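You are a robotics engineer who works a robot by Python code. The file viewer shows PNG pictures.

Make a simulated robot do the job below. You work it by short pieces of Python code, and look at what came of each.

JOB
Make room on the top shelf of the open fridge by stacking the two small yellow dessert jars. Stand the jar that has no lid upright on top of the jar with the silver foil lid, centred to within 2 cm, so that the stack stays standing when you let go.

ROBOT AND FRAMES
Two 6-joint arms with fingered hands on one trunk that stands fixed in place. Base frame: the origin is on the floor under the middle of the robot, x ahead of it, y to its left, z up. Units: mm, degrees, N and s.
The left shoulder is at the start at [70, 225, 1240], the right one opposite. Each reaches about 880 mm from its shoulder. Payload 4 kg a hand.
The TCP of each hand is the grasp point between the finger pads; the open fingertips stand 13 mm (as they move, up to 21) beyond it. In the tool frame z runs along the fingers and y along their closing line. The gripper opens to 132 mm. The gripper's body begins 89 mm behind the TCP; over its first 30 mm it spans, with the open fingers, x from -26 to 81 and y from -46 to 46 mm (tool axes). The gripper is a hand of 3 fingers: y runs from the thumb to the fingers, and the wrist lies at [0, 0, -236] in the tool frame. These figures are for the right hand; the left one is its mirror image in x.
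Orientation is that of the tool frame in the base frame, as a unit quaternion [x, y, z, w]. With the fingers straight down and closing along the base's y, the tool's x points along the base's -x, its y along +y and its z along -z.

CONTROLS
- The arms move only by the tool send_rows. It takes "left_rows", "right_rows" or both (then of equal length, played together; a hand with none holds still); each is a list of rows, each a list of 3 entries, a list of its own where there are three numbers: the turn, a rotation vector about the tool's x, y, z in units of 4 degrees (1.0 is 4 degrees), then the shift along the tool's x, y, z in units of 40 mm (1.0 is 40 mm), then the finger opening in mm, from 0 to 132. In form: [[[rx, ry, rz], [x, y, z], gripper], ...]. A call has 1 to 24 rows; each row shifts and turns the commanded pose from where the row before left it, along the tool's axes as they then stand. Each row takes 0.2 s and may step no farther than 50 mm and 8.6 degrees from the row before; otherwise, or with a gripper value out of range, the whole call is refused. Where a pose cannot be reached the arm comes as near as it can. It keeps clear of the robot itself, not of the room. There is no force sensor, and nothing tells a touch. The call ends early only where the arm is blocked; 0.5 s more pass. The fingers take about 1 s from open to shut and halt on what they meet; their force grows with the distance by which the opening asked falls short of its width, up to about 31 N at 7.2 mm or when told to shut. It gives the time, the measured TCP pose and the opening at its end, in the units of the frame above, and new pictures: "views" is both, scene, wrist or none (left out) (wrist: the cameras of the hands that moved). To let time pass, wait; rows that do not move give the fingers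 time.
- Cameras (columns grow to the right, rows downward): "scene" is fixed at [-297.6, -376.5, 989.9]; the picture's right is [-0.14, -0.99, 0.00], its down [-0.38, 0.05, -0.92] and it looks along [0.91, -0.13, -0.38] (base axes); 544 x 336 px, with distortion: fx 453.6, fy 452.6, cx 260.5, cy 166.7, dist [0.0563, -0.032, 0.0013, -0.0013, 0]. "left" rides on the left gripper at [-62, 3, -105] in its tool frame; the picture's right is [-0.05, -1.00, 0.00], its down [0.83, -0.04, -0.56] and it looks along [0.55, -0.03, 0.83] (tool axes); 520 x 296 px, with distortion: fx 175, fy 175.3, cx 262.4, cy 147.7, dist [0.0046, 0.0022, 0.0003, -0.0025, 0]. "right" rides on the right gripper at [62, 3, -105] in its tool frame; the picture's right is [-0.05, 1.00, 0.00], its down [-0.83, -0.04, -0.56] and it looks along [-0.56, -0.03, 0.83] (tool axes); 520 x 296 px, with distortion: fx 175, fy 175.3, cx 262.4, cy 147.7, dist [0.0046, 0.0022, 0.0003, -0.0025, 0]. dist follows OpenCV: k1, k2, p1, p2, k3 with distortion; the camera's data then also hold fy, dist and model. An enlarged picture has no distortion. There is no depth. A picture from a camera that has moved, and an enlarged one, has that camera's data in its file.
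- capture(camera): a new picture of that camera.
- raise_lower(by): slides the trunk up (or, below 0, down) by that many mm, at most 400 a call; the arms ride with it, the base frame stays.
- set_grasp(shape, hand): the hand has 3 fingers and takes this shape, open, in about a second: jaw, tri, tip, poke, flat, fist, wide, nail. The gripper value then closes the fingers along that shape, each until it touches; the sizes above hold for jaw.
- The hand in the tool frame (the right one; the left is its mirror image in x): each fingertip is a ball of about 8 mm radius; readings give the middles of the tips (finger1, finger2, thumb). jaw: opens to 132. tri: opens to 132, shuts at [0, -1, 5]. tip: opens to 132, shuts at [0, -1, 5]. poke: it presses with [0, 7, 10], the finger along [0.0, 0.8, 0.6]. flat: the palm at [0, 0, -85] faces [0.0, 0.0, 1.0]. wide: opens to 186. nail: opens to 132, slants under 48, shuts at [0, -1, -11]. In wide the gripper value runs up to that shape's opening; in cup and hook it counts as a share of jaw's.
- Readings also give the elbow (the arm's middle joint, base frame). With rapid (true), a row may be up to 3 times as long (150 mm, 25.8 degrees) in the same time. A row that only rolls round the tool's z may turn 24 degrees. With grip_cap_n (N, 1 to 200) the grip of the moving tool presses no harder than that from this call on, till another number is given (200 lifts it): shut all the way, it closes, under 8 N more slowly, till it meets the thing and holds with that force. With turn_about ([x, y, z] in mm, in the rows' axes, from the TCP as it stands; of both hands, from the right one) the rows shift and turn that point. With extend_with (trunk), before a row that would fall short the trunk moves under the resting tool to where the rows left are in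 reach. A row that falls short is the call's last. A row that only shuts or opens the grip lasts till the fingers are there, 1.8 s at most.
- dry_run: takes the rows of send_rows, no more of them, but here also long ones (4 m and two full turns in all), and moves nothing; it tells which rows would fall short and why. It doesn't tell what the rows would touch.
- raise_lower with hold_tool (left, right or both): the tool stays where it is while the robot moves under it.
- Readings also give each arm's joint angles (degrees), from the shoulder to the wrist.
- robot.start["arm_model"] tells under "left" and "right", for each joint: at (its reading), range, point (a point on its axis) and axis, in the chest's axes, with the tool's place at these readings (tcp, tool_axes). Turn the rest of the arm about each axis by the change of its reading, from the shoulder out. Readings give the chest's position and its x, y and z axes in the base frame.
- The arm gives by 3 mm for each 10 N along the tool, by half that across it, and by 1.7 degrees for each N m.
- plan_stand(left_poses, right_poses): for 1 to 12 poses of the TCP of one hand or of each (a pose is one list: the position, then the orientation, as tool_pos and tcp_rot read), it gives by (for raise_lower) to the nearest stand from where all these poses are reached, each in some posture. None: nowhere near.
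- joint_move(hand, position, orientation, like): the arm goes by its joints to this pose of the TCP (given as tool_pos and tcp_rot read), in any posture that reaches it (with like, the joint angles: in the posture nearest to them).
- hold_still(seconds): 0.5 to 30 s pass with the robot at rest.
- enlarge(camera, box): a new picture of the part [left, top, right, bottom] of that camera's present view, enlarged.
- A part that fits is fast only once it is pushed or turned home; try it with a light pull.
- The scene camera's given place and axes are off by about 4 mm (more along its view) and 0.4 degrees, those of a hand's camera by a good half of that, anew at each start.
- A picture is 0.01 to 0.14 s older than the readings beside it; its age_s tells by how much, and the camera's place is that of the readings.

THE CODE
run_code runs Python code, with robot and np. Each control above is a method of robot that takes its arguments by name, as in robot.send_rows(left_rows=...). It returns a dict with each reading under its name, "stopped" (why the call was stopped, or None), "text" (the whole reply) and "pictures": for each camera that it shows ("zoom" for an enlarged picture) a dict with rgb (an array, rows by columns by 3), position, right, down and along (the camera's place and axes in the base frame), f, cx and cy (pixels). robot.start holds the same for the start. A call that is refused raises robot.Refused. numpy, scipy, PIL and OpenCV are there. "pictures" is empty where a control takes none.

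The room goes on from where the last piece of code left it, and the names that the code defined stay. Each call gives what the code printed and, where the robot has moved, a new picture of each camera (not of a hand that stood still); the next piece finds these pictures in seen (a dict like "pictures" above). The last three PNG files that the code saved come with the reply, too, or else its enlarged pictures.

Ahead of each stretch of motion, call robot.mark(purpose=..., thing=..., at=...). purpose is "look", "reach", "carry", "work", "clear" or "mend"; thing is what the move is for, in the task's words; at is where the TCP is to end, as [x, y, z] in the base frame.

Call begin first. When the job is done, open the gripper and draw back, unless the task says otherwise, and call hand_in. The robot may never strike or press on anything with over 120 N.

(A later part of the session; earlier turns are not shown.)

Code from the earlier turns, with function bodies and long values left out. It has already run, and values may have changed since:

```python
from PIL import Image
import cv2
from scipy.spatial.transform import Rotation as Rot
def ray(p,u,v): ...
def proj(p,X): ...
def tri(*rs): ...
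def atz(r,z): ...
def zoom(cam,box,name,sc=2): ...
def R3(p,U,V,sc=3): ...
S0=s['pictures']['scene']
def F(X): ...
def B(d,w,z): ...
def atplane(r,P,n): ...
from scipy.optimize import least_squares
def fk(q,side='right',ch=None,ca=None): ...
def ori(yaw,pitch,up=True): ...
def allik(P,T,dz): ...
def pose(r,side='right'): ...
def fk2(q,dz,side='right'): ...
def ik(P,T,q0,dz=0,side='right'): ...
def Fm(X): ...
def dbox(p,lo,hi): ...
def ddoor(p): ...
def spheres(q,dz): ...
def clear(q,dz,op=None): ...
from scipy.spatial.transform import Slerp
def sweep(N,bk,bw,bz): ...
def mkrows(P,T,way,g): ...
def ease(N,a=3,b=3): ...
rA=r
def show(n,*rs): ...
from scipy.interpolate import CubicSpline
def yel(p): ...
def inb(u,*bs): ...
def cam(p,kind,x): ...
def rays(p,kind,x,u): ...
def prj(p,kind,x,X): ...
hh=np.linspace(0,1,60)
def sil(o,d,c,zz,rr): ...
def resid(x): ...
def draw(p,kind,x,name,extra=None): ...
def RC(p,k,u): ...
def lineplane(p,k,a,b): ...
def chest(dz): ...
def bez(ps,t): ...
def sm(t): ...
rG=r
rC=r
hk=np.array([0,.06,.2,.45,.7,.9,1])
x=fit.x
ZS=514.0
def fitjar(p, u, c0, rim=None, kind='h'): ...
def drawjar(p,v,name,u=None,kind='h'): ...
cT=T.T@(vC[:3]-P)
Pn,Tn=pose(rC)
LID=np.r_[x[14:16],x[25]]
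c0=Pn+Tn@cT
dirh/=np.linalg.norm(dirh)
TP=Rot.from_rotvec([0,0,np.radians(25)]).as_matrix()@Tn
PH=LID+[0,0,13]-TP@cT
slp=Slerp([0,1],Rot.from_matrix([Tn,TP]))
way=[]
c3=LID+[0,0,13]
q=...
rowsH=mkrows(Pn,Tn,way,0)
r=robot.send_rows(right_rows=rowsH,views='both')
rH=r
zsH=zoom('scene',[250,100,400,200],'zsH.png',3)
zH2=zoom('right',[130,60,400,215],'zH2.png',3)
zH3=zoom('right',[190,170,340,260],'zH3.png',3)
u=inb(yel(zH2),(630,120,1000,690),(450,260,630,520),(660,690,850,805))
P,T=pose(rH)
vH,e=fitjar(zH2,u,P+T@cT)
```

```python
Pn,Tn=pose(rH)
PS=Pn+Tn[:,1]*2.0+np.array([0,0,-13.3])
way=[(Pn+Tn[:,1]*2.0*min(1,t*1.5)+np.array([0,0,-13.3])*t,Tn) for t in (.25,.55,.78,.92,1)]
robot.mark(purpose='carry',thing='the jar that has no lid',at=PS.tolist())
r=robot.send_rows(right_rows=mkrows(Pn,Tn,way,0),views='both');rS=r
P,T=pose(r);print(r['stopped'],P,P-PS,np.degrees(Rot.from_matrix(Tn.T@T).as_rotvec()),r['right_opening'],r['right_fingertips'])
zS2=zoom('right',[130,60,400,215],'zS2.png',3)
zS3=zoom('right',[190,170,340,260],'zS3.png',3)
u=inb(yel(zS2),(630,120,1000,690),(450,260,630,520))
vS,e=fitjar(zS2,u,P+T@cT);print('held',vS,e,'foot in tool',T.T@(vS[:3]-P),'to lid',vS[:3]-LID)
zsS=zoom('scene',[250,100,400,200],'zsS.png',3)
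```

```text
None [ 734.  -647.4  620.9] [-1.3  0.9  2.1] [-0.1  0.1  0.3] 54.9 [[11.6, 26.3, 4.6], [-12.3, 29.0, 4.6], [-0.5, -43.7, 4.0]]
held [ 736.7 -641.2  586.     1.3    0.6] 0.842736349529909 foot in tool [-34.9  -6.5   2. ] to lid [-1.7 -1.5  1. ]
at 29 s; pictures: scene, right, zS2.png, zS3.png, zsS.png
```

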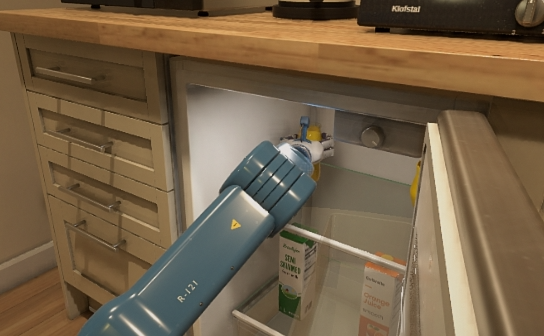

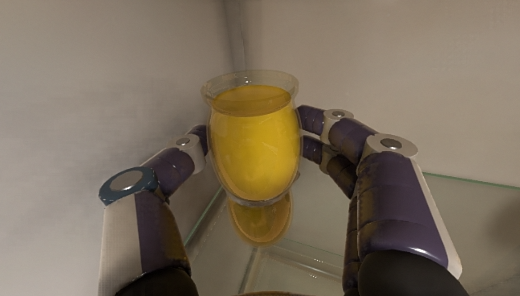

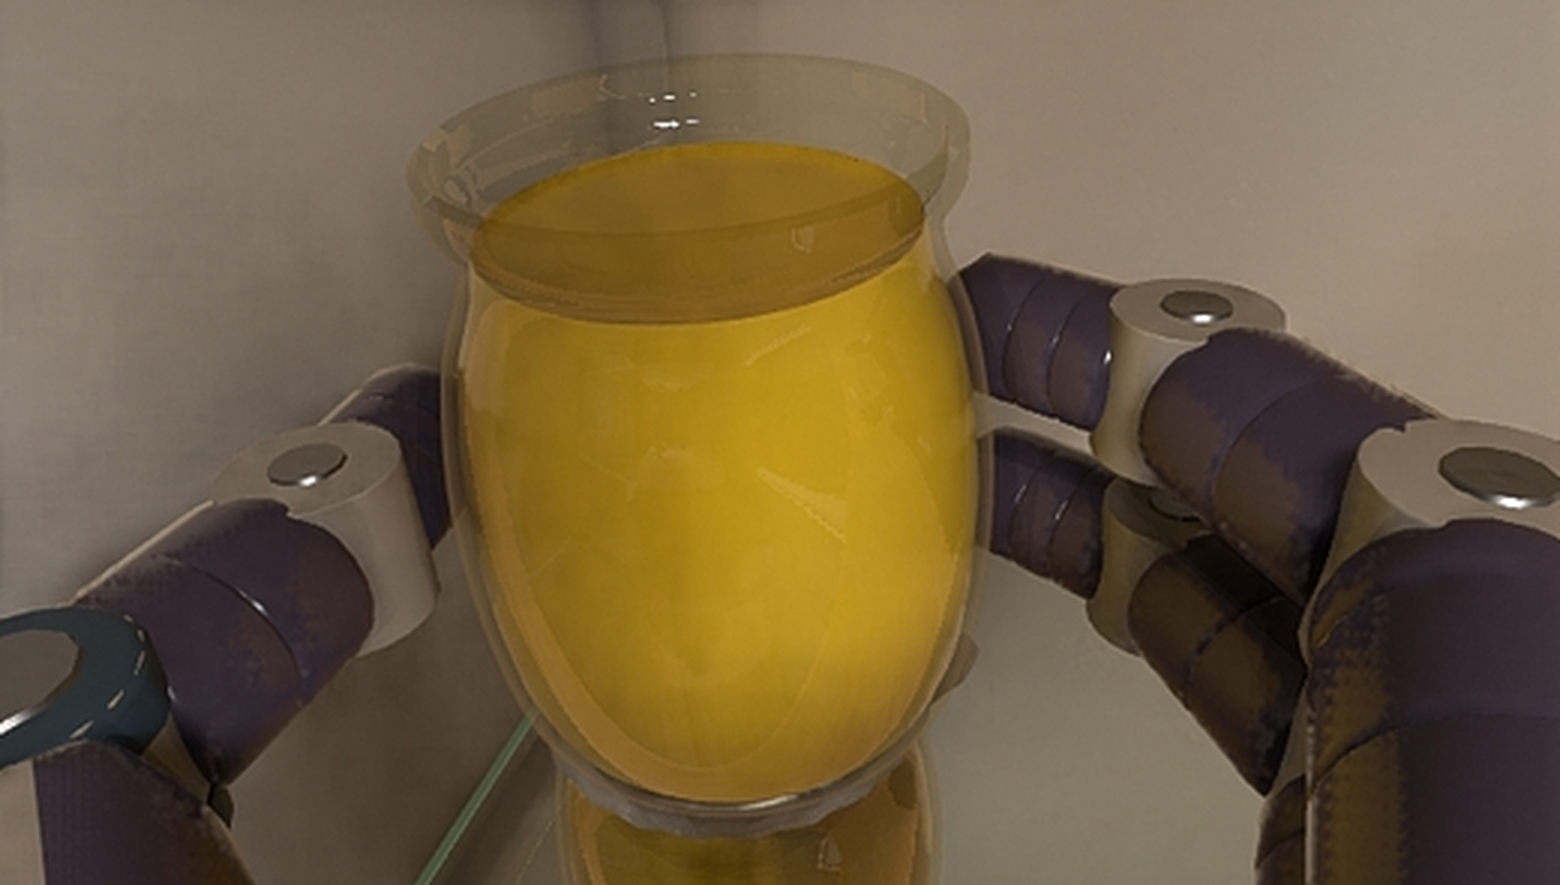

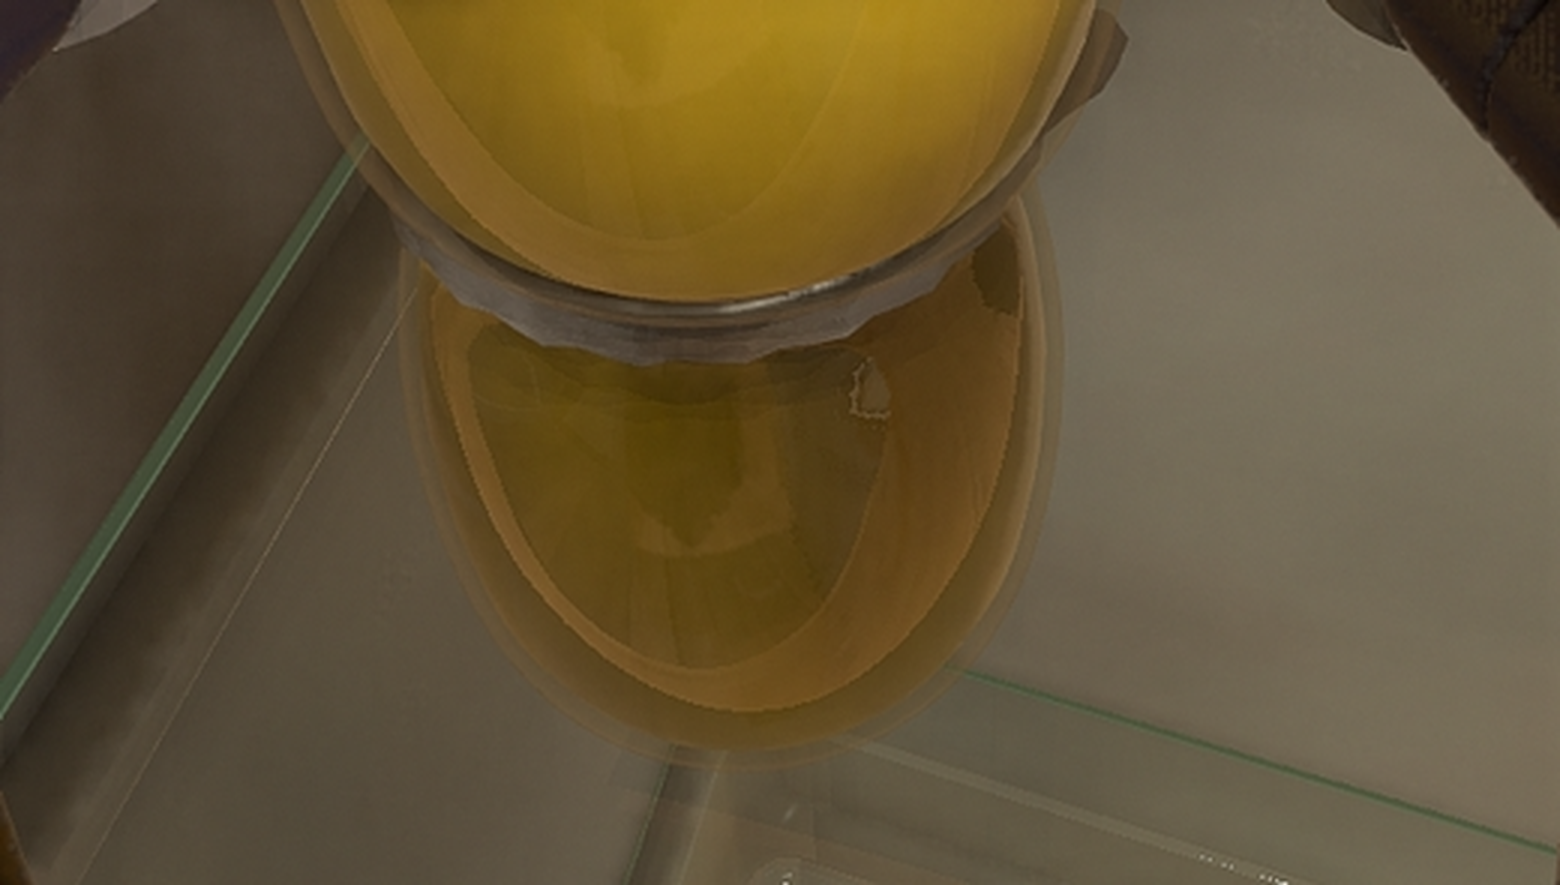

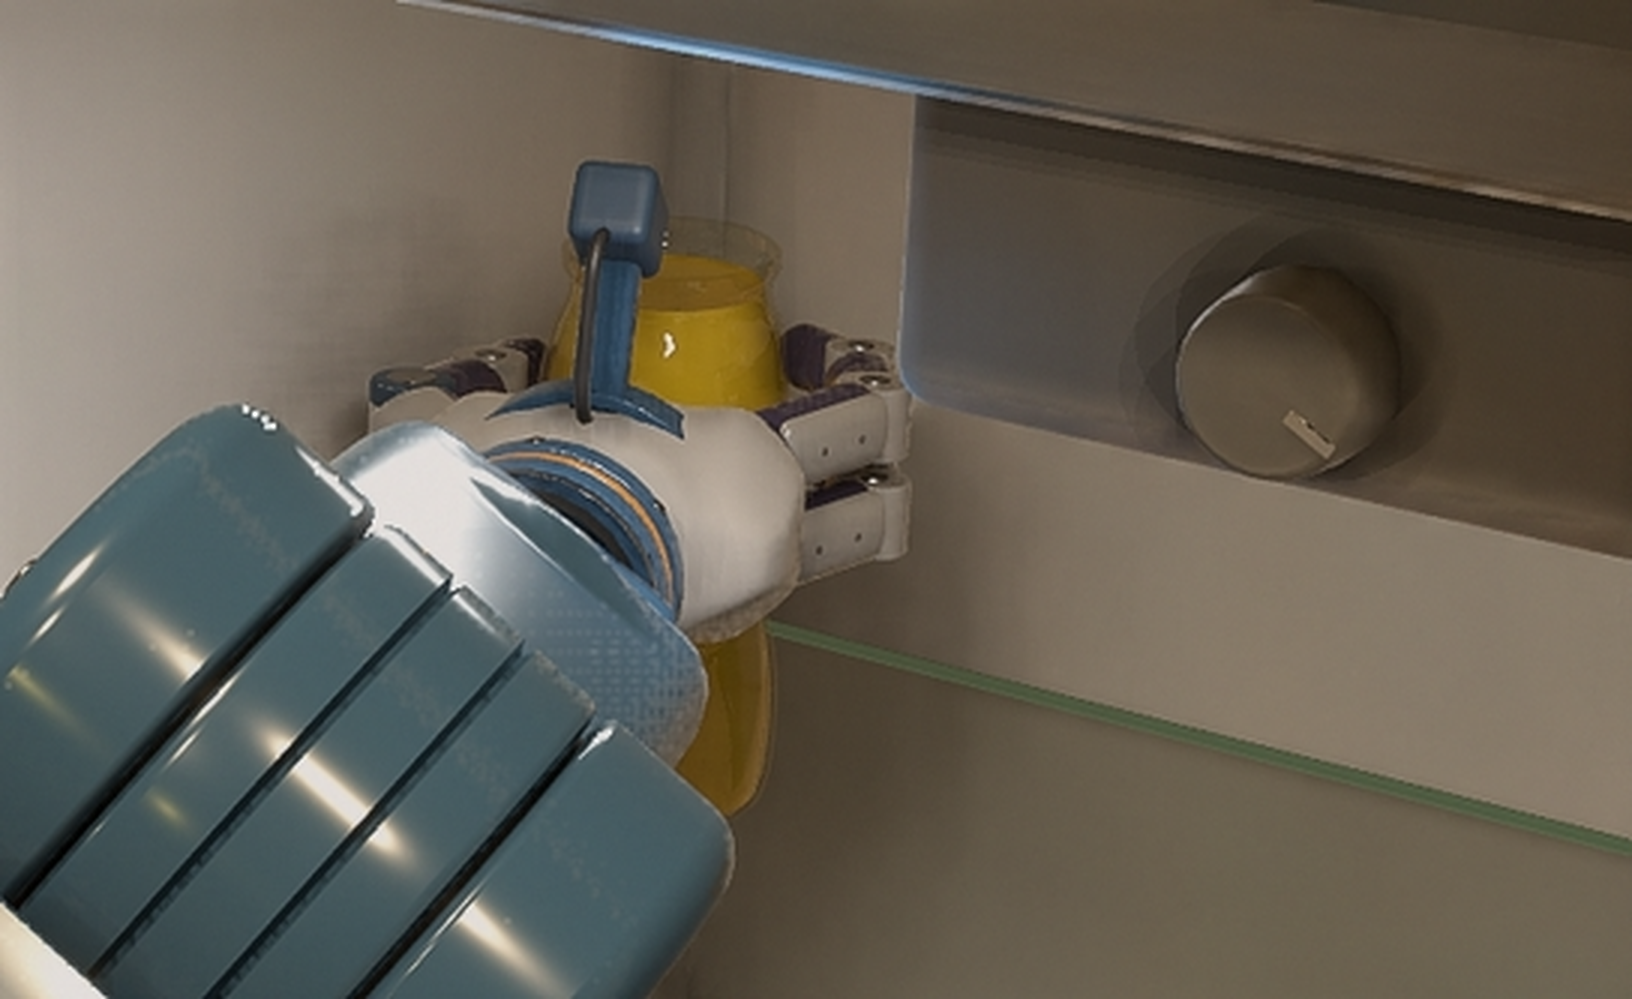

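```python
Pn,Tn=pose(rS)
print('thumb outer w',F(Pn+Tn@[0,-65,8]),F(Pn+Tn@[0,-68,-15]))
robot.mark(purpose='clear',thing='the jar that has no lid',at=Pn.tolist())
r=robot.send_rows(right_rows=[[[0,0,0],[0,0,0],88]],views='both');rO=r
P,T=pose(r);print(r['stopped'],P,r['right_opening'],r['right_fingertips'])
zO2=zoom('right',[120,60,400,250],'zO2.png',3)
```

```text
thumb outer w [217.3   5.2 620.8] [194.6   9.7 622.3]
None [ 733.2 -648.1  619.4] 90.0 [[12.2, 51.3, 4.7], [-11.9, 52.2, 5.2], [0.1, -52.3, 3.3]]
at 31 s; pictures: scene, right, zO2.png
```

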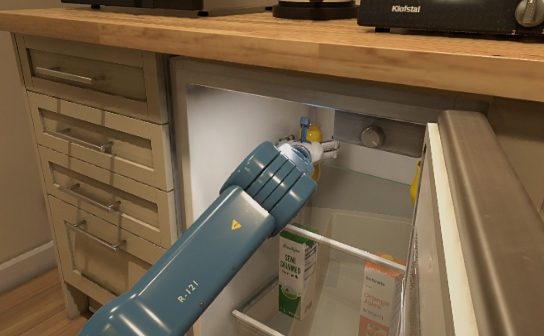

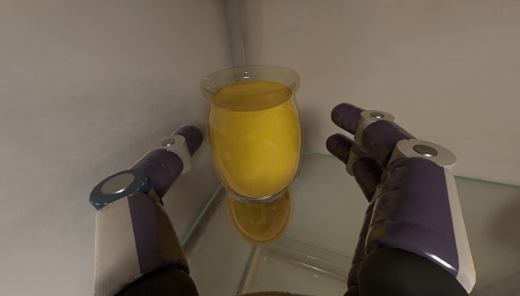

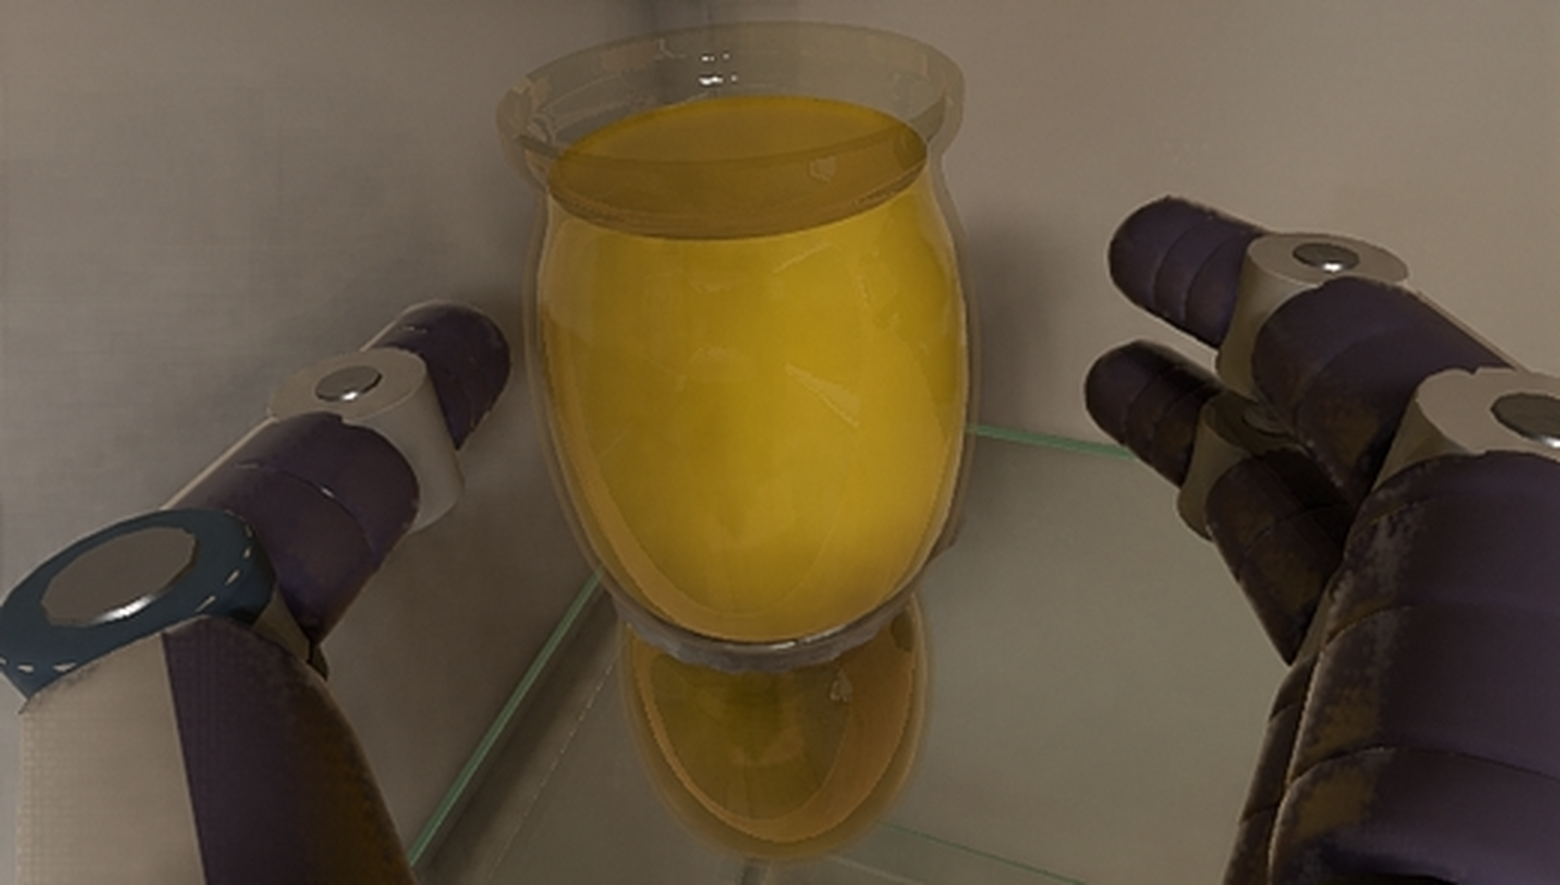

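```python
Pn,Tn=pose(rO)
PE=B(-100,130,568);TE=ori(-64,4);slp=Slerp([0,1],Rot.from_matrix([Tn,TE]))
hz=Tn[:,2]*[1,1,0];hz/=np.linalg.norm(hz)
way=[]
for t in ease(20,5,4):
    way.append((bez([Pn,Pn-hz*110,B(70,105,612),B(-10,115,572),PE],t),slp(sm((t-.10)/.9)*.45+.55*sm((t-.10)/.55)).as_matrix()))
q=np.array(rO['right_joint angles'])
for P,T in way:
    q,e=ik(P,T,q,-670)
    tips=[P+T@np.array(t_) for t_ in rO['right_fingertips']]
    gap=min(np.linalg.norm((t_-LID)[:2]) for t_ in tips)-8-30.5
    print(F(P),'gap',round(gap),'box',F(P+T@[-52,0,-112]),q,round(e),clear(q,-670,90)[:3])
rowsE=mkrows(Pn,Tn,way,88)
print(robot.dry_run(right_rows=rowsE)['text'])
```

```text
[227.2  71.5 619.4] gap 4 box [117.9 108.5 575.6] [147.7  46.9   0.   74.5  -2.7  22.4  54.8] 0 [(15, 'lwall', 'tip'), (37, 'housing', 'fore'), (56, 'top', 'fore')]
[218.9  74.2 619.4] gap 5 box [109.6 111.3 575.5] [150.   48.2   0.   77.3  -1.2  23.6  51.3] 0 [(17, 'lwall', 'tip'), (36, 'housing', 'fore'), (58, 'top', 'fore')]
[205.9  78.3 619.2] gap 10 box [ 96.6 115.4 575.4] [153.7  50.6   0.   81.5   1.   25.5  45.8] 0 [(22, 'lwall', 'tip'), (38, 'housing', 'fore'), (63, 'top', 'fore')]
[188.7  83.3 618.8] gap 22 box [ 79.4 120.3 574.9] [158.5  54.    0.   86.8   3.9  27.9  38.4] 0 [(27, 'lwall', 'tip'), (41, 'housing', 'fore'), (71, 'top', 'fore')]
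[168.   88.7 617.8] gap 38 box [ 58.  123.7 573.9] [163.8  57.9   0.   92.9   8.2  32.4  29.3] 0 [(32, 'lwall', 'tip'), (51, 'housing', 'fore'), (55, 'door', 'upper')]
[146.7  93.6 616.1] gap 55 box [ 35.2 123.2 572.3] [168.   60.6   0.   99.   12.1  39.6  22.6] 0 [(36, 'lwall', 'tip'), (42, 'door', 'upper'), (65, 'housing', 'fore')]
[126.4  97.6 613.7] gap 71 box [ 13.  119.2 569.9] [169.8  60.7   0.  104.4  15.   48.1  20.6] 0 [(40, 'door', 'upper'), (40, 'lwall', 'tip'), (67, 'shelf', 'wrist')]
[106.7 101.  610.7] gap 86 box [ -8.1 112.9 566.8] [169.3  57.9   0.  108.9  17.9  56.8  22.7] 0 [(41, 'lwall', 'knuckle'), (49, 'door', 'upper'), (69, 'shelf', 'wrist')]
[ 87.4 103.9 607. ] gap 100 box [-28.  105.4 563.1] [167.5  52.8   0.  112.4  22.1  64.6  27.1] 0 [(40, 'lwall', 'knuckle'), (67, 'shelf', 'tip'), (68, 'door', 'upper')]
[ 68.2 106.5 602.7] gap 114 box [-46.8  97.8 558.8] [165.3  46.8   0.  115.1  27.4  71.2  32.2] 0 [(39, 'lwall', 'knuckle'), (62, 'shelf', 'tip'), (84, 'cab', 'knuckle')]
[ 49.  108.9 598. ] gap 129 box [-65.   91.3 554. ] [163.4  41.    0.  117.4  33.1  76.1  37. ] 0 [(38, 'lwall', 'knuckle'), (58, 'shelf', 'tip'), (76, 'cab', 'fore')]
[ 29.5 111.4 592.9] gap 146 box [-83.2  87.  548.9] [162.3  36.5   0.  119.8  38.1  79.8  41.1] 0 [(38, 'lwall', 'palm'), (53, 'shelf', 'tip'), (69, 'cab', 'fore')]
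[  9.7 113.9 587.6] gap 164 box [-102.2   85.5  543.6] [162.   33.4   0.  122.8  41.6  82.6  44.4] 0 [(37, 'lwall', 'palm'), (47, 'shelf', 'tip'), (71, 'cab', 'fore')]
[-10.7 116.5 582.5] gap 183 box [-121.7   85.1  538.4] [162.   30.3   0.  125.9  44.9  84.9  47.9] 0 [(39, 'lwall', 'palm'), (44, 'shelf', 'tip'), (77, 'cab', 'fore')]
[-31.6 119.4 577.6] gap 203 box [-141.8   85.3  533.6] [162.1  26.8   0.  129.1  48.4  86.4  51.6] 0 [(44, 'lwall', 'knuckle'), (49, 'shelf', 'tip'), (81, 'cab', 'palm')]
[-53.  122.6 573.4] gap 223 box [-162.6   86.4  529.3] [162.3  22.9   0.  132.5  52.1  87.1  55.6] 0 [(47, 'lwall', 'knuckle'), (50, 'shelf', 'tip'), (82, 'cab', 'palm')]
[-72.9 125.6 570.4] gap 243 box [-182.    88.1  526.3] [162.9  18.8   0.  135.6  55.5  86.9  59.4] 0 [(50, 'lwall', 'knuckle'), (57, 'shelf', 'tip'), (87, 'cab', 'palm')]
[-87.5 127.9 568.8] gap 257 box [-196.4   90.   524.8] [163.5  15.5   0.  138.   58.   86.1  62.2] 0 [(52, 'lwall', 'knuckle'), (66, 'shelf', 'tip'), (93, 'cab', 'palm')]
[-96.6 129.4 568.2] gap 266 box [-205.4   91.3  524.1] [164.   13.3   0.  139.6  59.5  85.3  63.9] 0 [(54, 'lwall', 'knuckle'), (73, 'shelf', 'tip'), (97, 'cab', 'palm')]
[-100.  130.  568.] gap 270 box [-208.9   91.9  523.9] [164.2  12.4   0.  140.2  60.   85.   64.6] 0 [(55, 'lwall', 'knuckle'), (76, 'shelf', 'tip'), (99, 'cab', 'palm')]
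every row is in reach
right fingertips at the last pose, as now bent (base frame): [[415.0, -485.0, 578.0], [414.0, -484.0, 554.0], [509.0, -438.0, 566.0]]
at 31 s; pictures: scene
```

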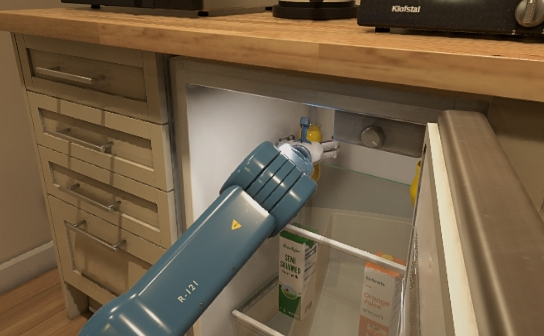

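```python
way=[];ok=True
for t in ease(20,5,4):
    f=np.interp(t,[0,.07,.12,.25,.4,.6,.8,1],[0,0,.05,.32,.58,.80,.93,1])
    way.append((bez([Pn,Pn-hz*100,B(80,102,600),B(-10,117,574),PE],t),slp(f).as_matrix()))
q=np.array(rO['right_joint angles'])
for P,T in way:
    q,e=ik(P,T,q,-670)
    tips=[P+T@np.array(t_) for t_ in rO['right_fingertips']]
    gap=min(np.linalg.norm((t_-LID)[:2]) for t_ in tips)-8-30.5
    c=clear(q,-670,90);bx=F(P+T@[-52,0,-112])
    ok&=(e<1) and q[0]<168 and gap>3 and c[0][0]>12 and (bx[0]<-25 or bx[2]>540)
    print(F(P),'gap',round(gap),'box',bx,q,round(e),c[:2])
rowsE=mkrows(Pn,Tn,way,88)
dr=robot.dry_run(right_rows=rowsE)['text'];print(ok,dr)
if ok and 'every row is in reach' in dr:
    robot.mark(purpose='clear',thing='the stacked jars',at=PE.tolist())
    r=robot.send_rows(right_rows=rowsE,views='both');rE=r;print(r['text'])
    zE=zoom('scene',[255,105,365,195],'zE.png',3)
    zE2=zoom('right',[130,0,260,110],'zE2.png',3)
```

```text
[227.5  71.4 619.4] gap 4 box [118.1 108.4 575.5] [147.6  46.8   0.   74.4  -2.7  22.4  55. ] 0 [(15, 'lwall', 'tip'), (37, 'housing', 'fore')]
[219.9  73.9 619.3] gap 5 box [110.6 110.9 575.5] [149.7  48.1   0.   76.9  -1.4  23.5  51.8] 0 [(17, 'lwall', 'tip'), (36, 'housing', 'fore')]
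[208.   77.6 619. ] gap 9 box [ 98.7 114.7 575.1] [153.   50.2   0.   80.8   0.6  25.2  46.8] 0 [(21, 'lwall', 'tip'), (38, 'housing', 'fore')]
[192.2  82.2 618.1] gap 18 box [ 82.  116.5 574.3] [156.9  52.3   0.   86.    5.3  29.2  39.3] 0 [(25, 'lwall', 'tip'), (42, 'housing', 'fore')]
[172.8  87.2 616.5] gap 30 box [ 60.4 113.6 572.6] [159.9  52.8   0.   92.1  11.8  37.1  32.8] 0 [(29, 'lwall', 'tip'), (54, 'housing', 'fore')]
[152.6  91.8 613.9] gap 44 box [ 38.3 108.2 570. ] [161.3  51.6   0.   97.6  16.8  46.1  30.4] 0 [(34, 'lwall', 'tip'), (67, 'shelf', 'wrist')]
[132.9  95.6 610.8] gap 58 box [ 17.7 103.1 566.9] [161.9  49.8   0.  102.1  20.7  53.9  30.4] 0 [(34, 'lwall', 'knuckle'), (64, 'shelf', 'wrist')]
[113.5  99.  607.1] gap 73 box [ -1.9  98.1 563.2] [161.8  47.2   0.  105.9  24.4  60.8  31.8] 0 [(34, 'lwall', 'knuckle'), (64, 'shelf', 'wrist')]
[ 94.1 102.1 603.1] gap 89 box [-21.   93.7 559.1] [161.5  44.4   0.  109.3  28.   66.6  33.8] 0 [(34, 'lwall', 'knuckle'), (63, 'shelf', 'tip')]
[ 74.5 105.  598.7] gap 106 box [-40.1  91.2 554.7] [161.7  42.3   0.  112.7  30.7  71.4  35.8] 0 [(36, 'lwall', 'knuckle'), (58, 'shelf', 'tip')]
[ 54.6 107.8 594.1] gap 123 box [-59.2  88.7 550.1] [161.6  39.7   0.  115.9  33.9  75.7  38.3] 0 [(37, 'lwall', 'knuckle'), (54, 'shelf', 'tip')]
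[ 34.3 110.6 589.5] gap 141 box [-78.6  86.7 545.5] [161.4  36.8   0.  119.   37.4  79.4  41.3] 0 [(38, 'lwall', 'knuckle'), (49, 'shelf', 'tip')]
[ 13.4 113.5 585. ] gap 161 box [-98.7  86.5 540.9] [161.8  34.5   0.  122.5  40.1  82.4  44. ] 0 [(38, 'lwall', 'palm'), (45, 'shelf', 'tip')]
[ -7.9 116.6 580.6] gap 181 box [-119.3   86.4  536.6] [162.   31.6   0.  125.9  43.3  84.9  47.3] 0 [(40, 'lwall', 'palm'), (41, 'shelf', 'tip')]
[-29.8 119.7 576.6] gap 201 box [-140.3   86.6  532.6] [162.2  28.    0.  129.2  47.2  86.6  51.1] 0 [(45, 'lwall', 'knuckle'), (47, 'shelf', 'tip')]
[-52.1 123.  573.1] gap 223 box [-162.1   88.3  529.1] [162.8  24.4   0.  132.9  50.5  87.6  54.9] 0 [(48, 'lwall', 'knuckle'), (50, 'shelf', 'tip')]
[-72.5 126.  570.5] gap 243 box [-182.1   89.8  526.4] [163.3  20.1   0.  136.1  54.2  87.4  58.8] 0 [(50, 'lwall', 'knuckle'), (58, 'shelf', 'tip')]
[-87.4 128.2 569. ] gap 258 box [-196.6   90.9  524.9] [163.7  16.2   0.  138.3  57.2  86.4  61.9] 0 [(52, 'lwall', 'knuckle'), (67, 'shelf', 'tip')]
[-96.6 129.5 568.2] gap 267 box [-205.5   91.6  524.2] [164.1  13.5   0.  139.7  59.3  85.4  63.8] 0 [(54, 'lwall', 'knuckle'), (73, 'shelf', 'tip')]
[-100.  130.  568.] gap 270 box [-208.9   91.9  523.9] [164.2  12.4   0.  140.2  60.   85.   64.6] 0 [(55, 'lwall', 'knuckle'), (76, 'shelf', 'tip')]
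True every row is in reach
right fingertips at the last pose, as now bent (base frame): [[415.0, -485.0, 578.0], [414.0, -483.0, 554.0], [509.0, -438.0, 567.0]]
t: 35.6
left_tool_pos: [545.8, 224.6, 500.0]
left_tcp_rot: [0.0, 1.0, -0.001, -0.001]
left_opening: 132.0
left_shape: jaw
left_fingertips: [[-11.4, 74.1, 4.9], [12.0, 74.8, 5.4], [0.6, -75.3, 4.6]]
left_joint angles: [155.5, 0.1, 0.0, 90.1, 0.0, -64.5, 90.0]
left_elbow: [232.9, 227.4, 850.4]
right_tool_pos: [458.9, -456.7, 565.7]
right_tcp_rot: [0.619, -0.39, 0.578, 0.361]
right_opening: 90.1
right_shape: jaw
right_fingertips: [[12.2, 51.3, 4.7], [-11.9, 52.2, 5.2], [0.1, -52.3, 3.3]]
right_joint angles: [163.3, 11.3, 0.0, 139.6, 60.7, 84.3, 65.6]
right_elbow: [191.6, -289.9, 864.7]
right joints allow a turn about the tool's z of: [100.0, -230.0]
trunk travel left (down, up): [-103.0, 737.0]
chest position: [10.1, 0.0, 569.0]
chest axes: [[0.9998, 0.0, -0.0192], [0.0, 1.0, 0.0001], [0.0192, -0.0001, 0.9998]]
at 36 s; pictures: scene, right, zE.png, zE2.png
```

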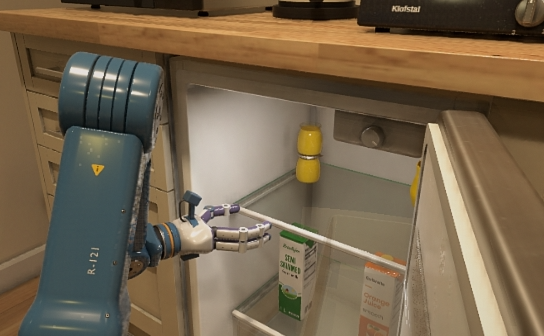

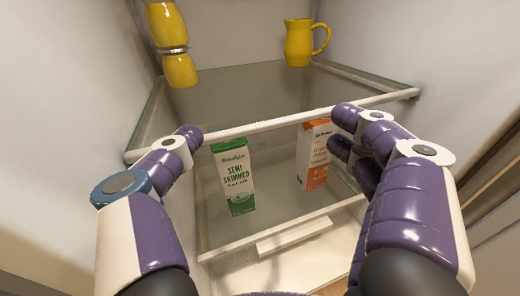

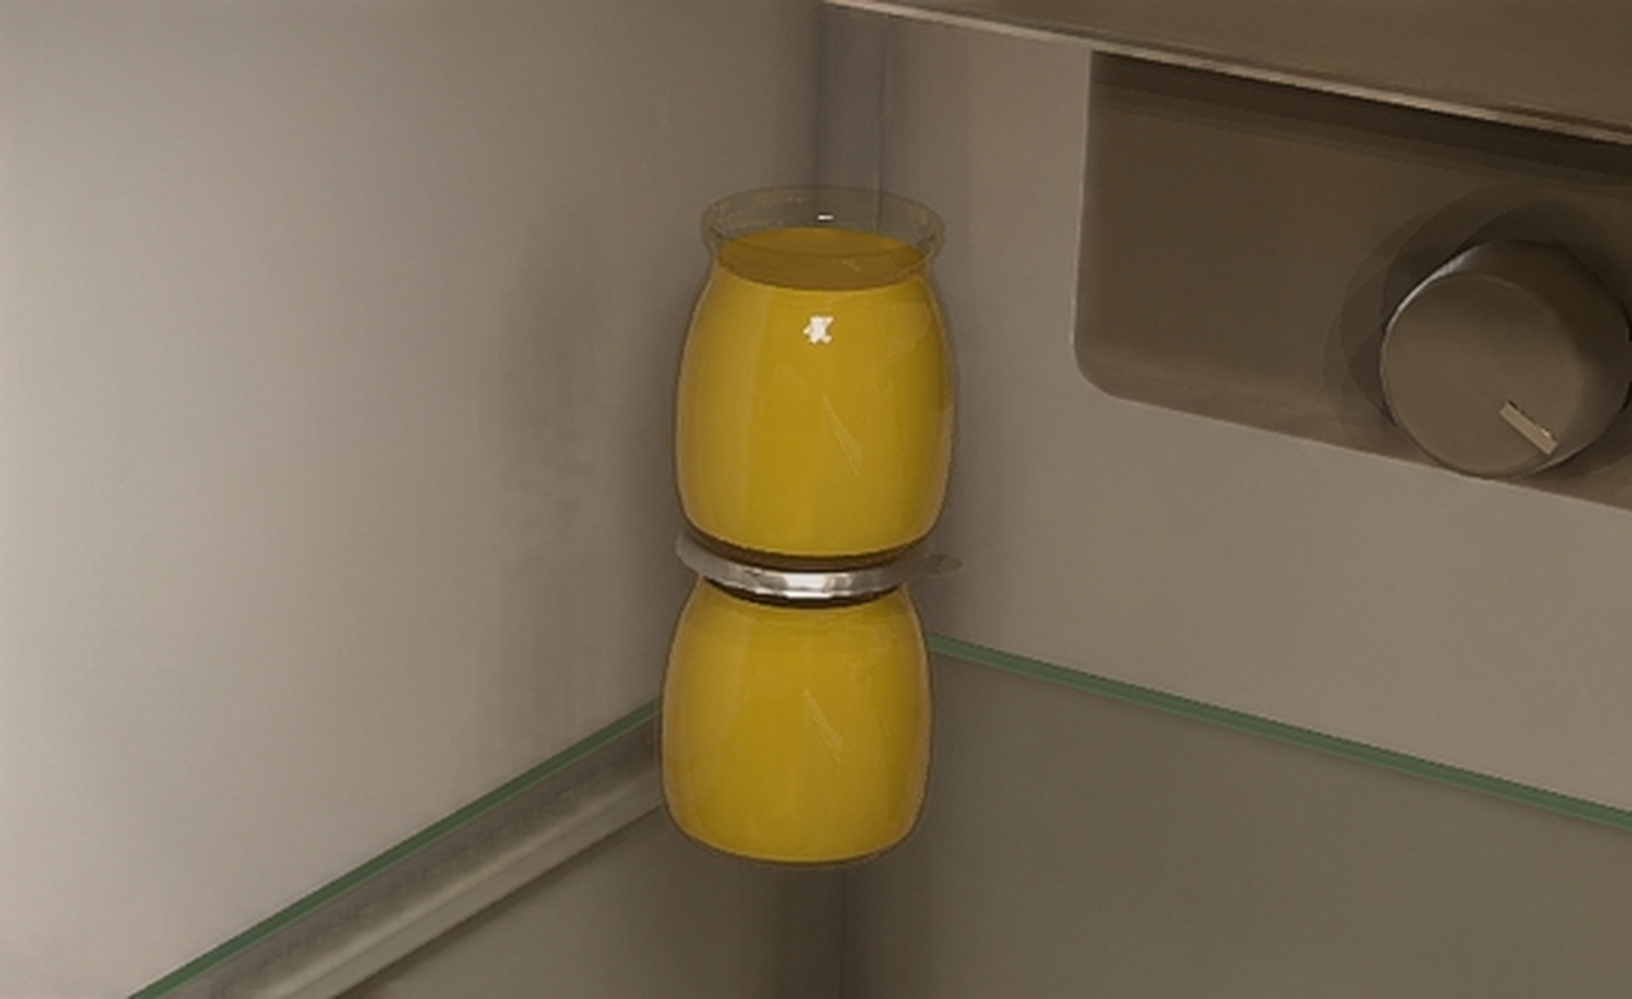

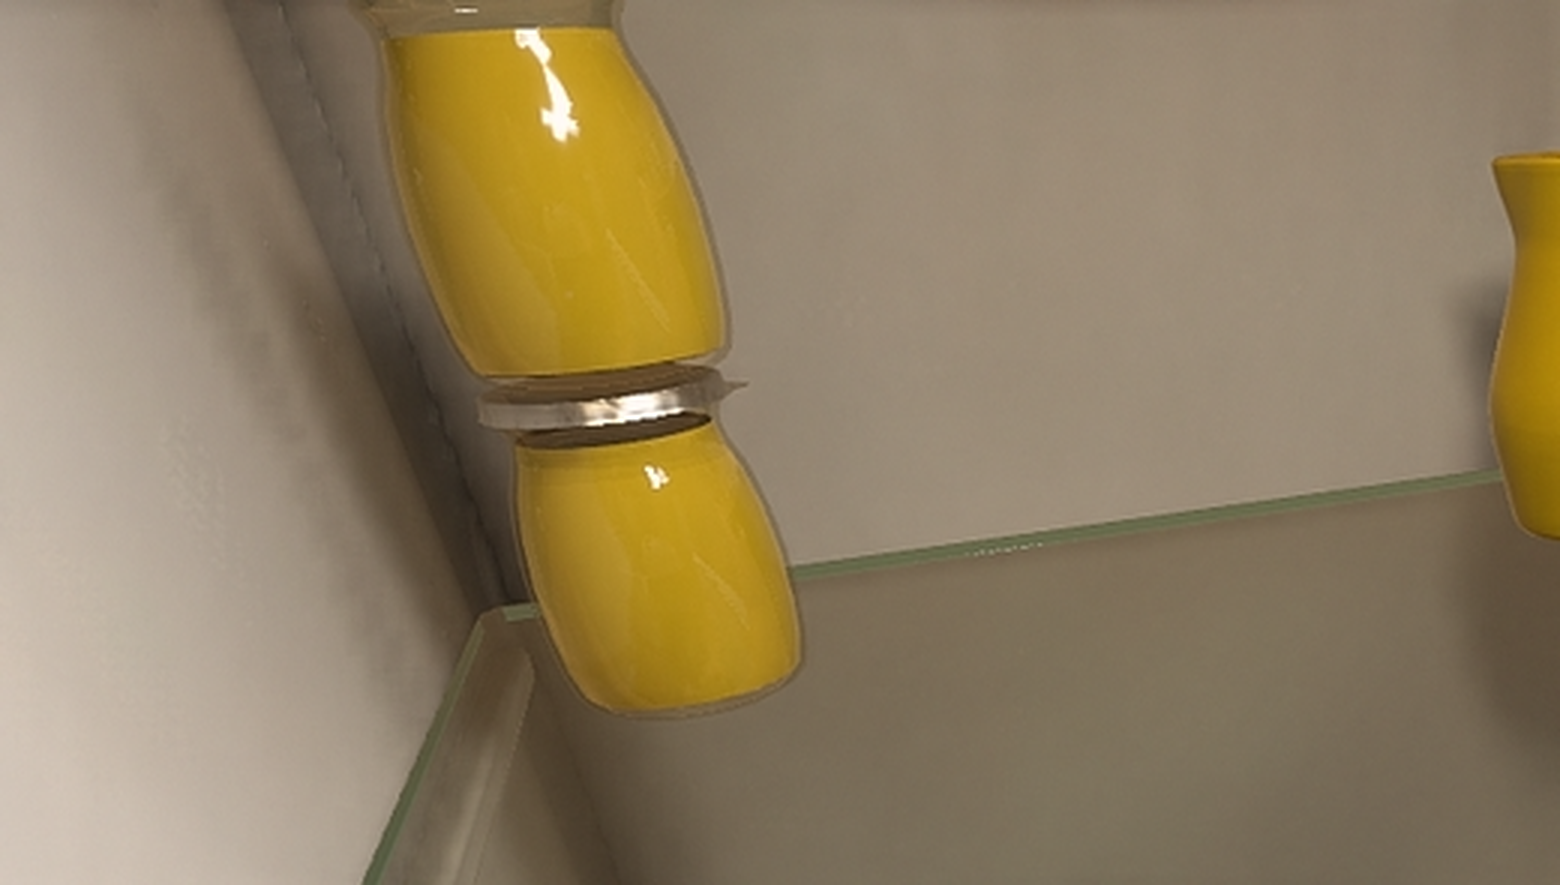

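```python
zz=x[16]+(x[17]-x[16])*hh-ZS;rr=CubicSpline(hk,x[18:25])(hh)
us,uh=yel(zE),yel(zE2)
def fit2(a,b,c0):
    A=rays(zE,'s',x,a);Bq=rays(zE2,'h',x,b)
    ft=least_squares(lambda c:np.r_[sil(*A,c[:2],zz+c[2],rr),sil(*Bq,c[:2],zz+c[2],rr)],c0,loss='soft_l1',f_scale=.3)
    return ft.x,np.sqrt(np.mean(ft.fun**2))
top=fit2(inb(us,(660,300,970,520)),inb(uh,(370,20,500,385),(600,20,740,385)),LID)
bot=fit2(inb(us,(650,630,950,880)),inb(uh,(500,480,820,720)),np.r_[LID[:2],ZS])
print('top',top,'bottom',bot,'offset',np.linalg.norm((top[0]-bot[0])[:2]),'lower jar moved',np.linalg.norm(bot[0][:2]-LID[:2]))
a=S0['rgb'].astype(int);b=robot.capture(camera='scene')['pictures']['scene']['rgb'].astype(int)
Image.fromarray(np.clip(np.abs(a-b)*3,0,255).astype(np.uint8)).resize((1088,672)).save('diff.png')
```

```text
top (array([ 734.7, -640.4,  586.3]), np.float64(4.638117906386539)) bottom (array([ 737.1, -639.3,  514.1]), np.float64(0.41016982319757866)) offset 2.664453030625524 lower jar moved 1.2872348756093295
at 36 s; pictures: diff.png
```

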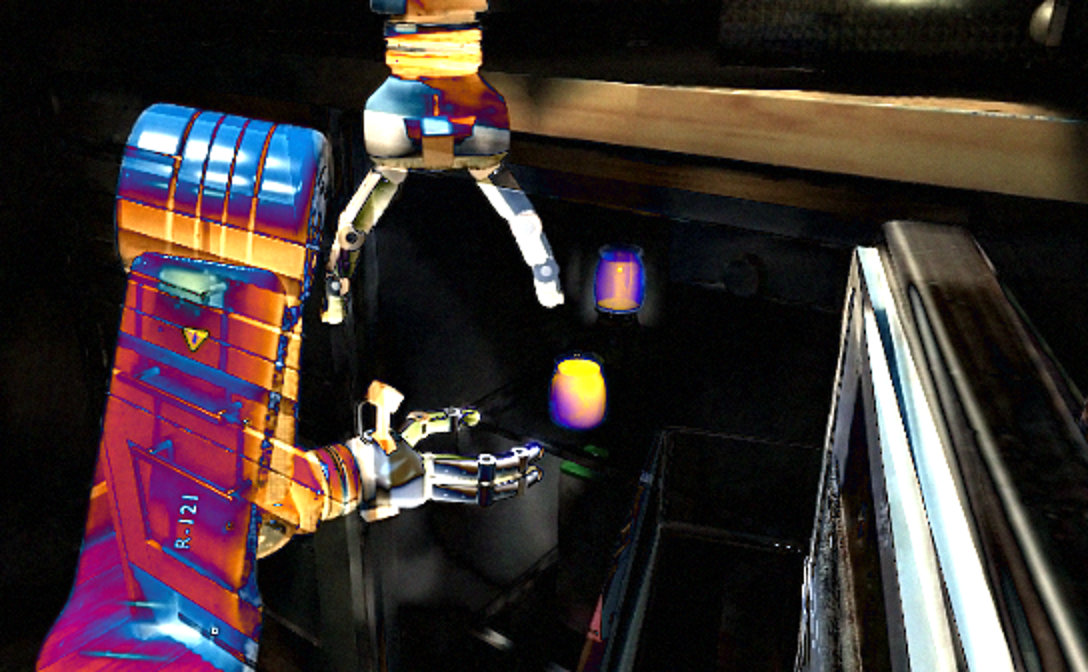

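```python
ims=[('start',S0['rgb'])]+[(n,r_['pictures']['scene']['rgb']) for n,r_ in (('A',rA),('G',rG),('H',rH),('S',rS),('O',rO),('E',rE))]+[('now',b.astype(np.uint8))]
row=[]
for n,im in ims:
    c=cv2.resize(im[90:336,390:544],None,fx=2.5,fy=2.5,interpolation=cv2.INTER_CUBIC).copy();cv2.putText(c,n,(250,30),0,1,(0,255,0),2);row.append(c)
    g=im[325].astype(float).mean(1);dg=np.diff(g[430:544]);print(n,430+dg.argmax(),430+dg.argmin())
Image.fromarray(np.vstack([np.hstack(row[:4]),np.hstack(row[4:])])).save('door.png')
Ln=robot.capture(camera='left')['pictures']['left'];Image.fromarray(Ln['rgb']).resize((1560,888),Image.LANCZOS).save('left.png')
```

```text
start 453 476
A 453 476
G 453 476
H 453 476
S 453 476
O 453 476
E 481 504
now 481 504
at 36 s; pictures: door.png, left.png
```

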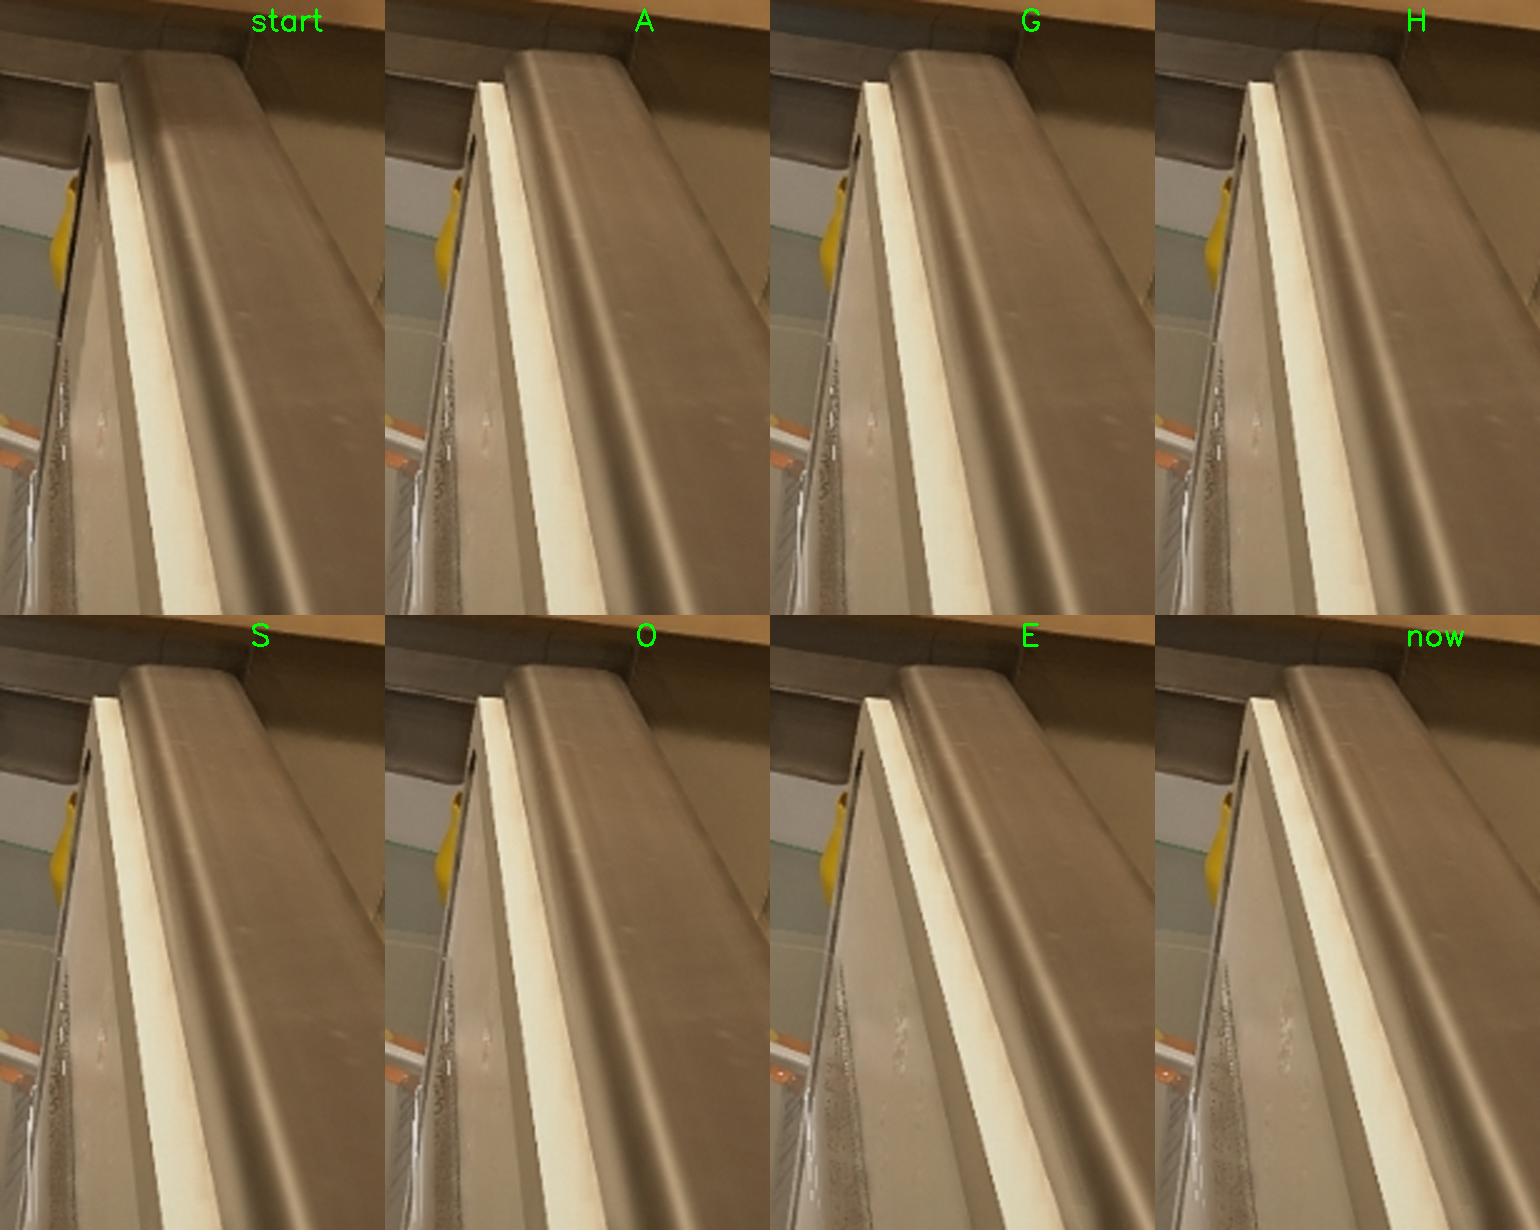

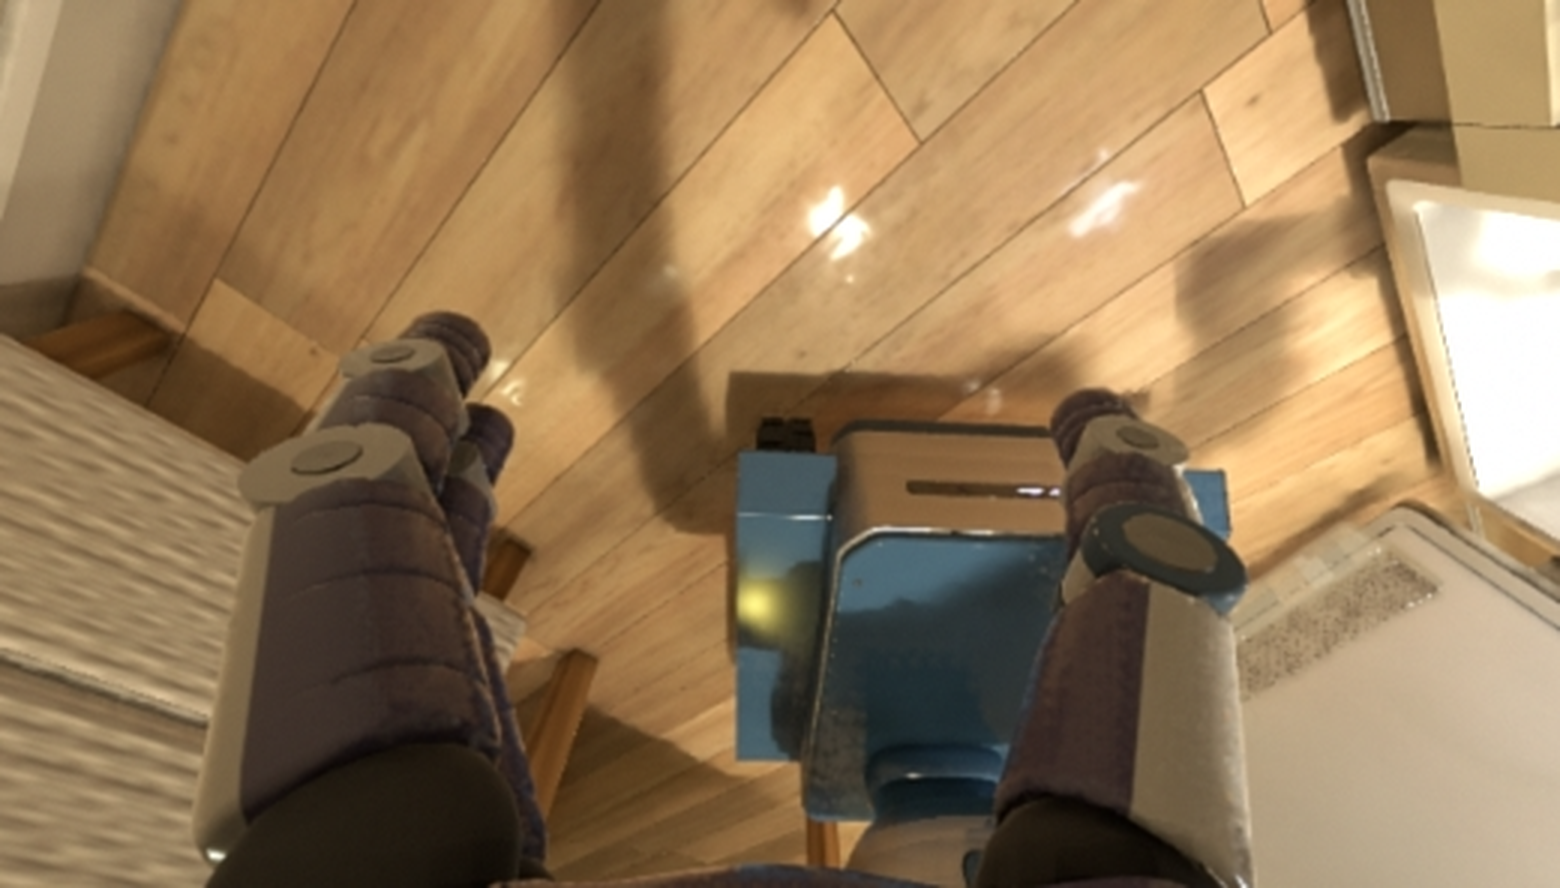

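```python
robot.hold_still(seconds=2)
c=robot.capture(camera='scene')['pictures']['scene']
g=c['rgb'][325].astype(float).mean(1);dg=np.diff(g[430:544]);print(430+dg.argmax(),430+dg.argmin())
H=atz(ray(S0,428.5,124),822);A0=atz(ray(S0,453.5,325),822);A1=atz(ray(S0,430.5+dg.argmax(),325),822)
an=lambda v:np.degrees(np.arctan2(v[1],v[0]))
da=(an(A1-H)-an(A0-H)+180)%360-180;print('door swing deg',da,'at free edge mm',np.radians(da)*560)
zF=zoom('scene',[255,105,365,195],'zF.png',2)
print('stack picture change',np.abs(zF['rgb'].astype(int)-zE['rgb']).mean())
```

```text
481 504
door swing deg 2.151834936618826 at free edge mm 21.03169857792753
stack picture change 0.8084941559206265
at 38 s; pictures: scene, zF.png
```

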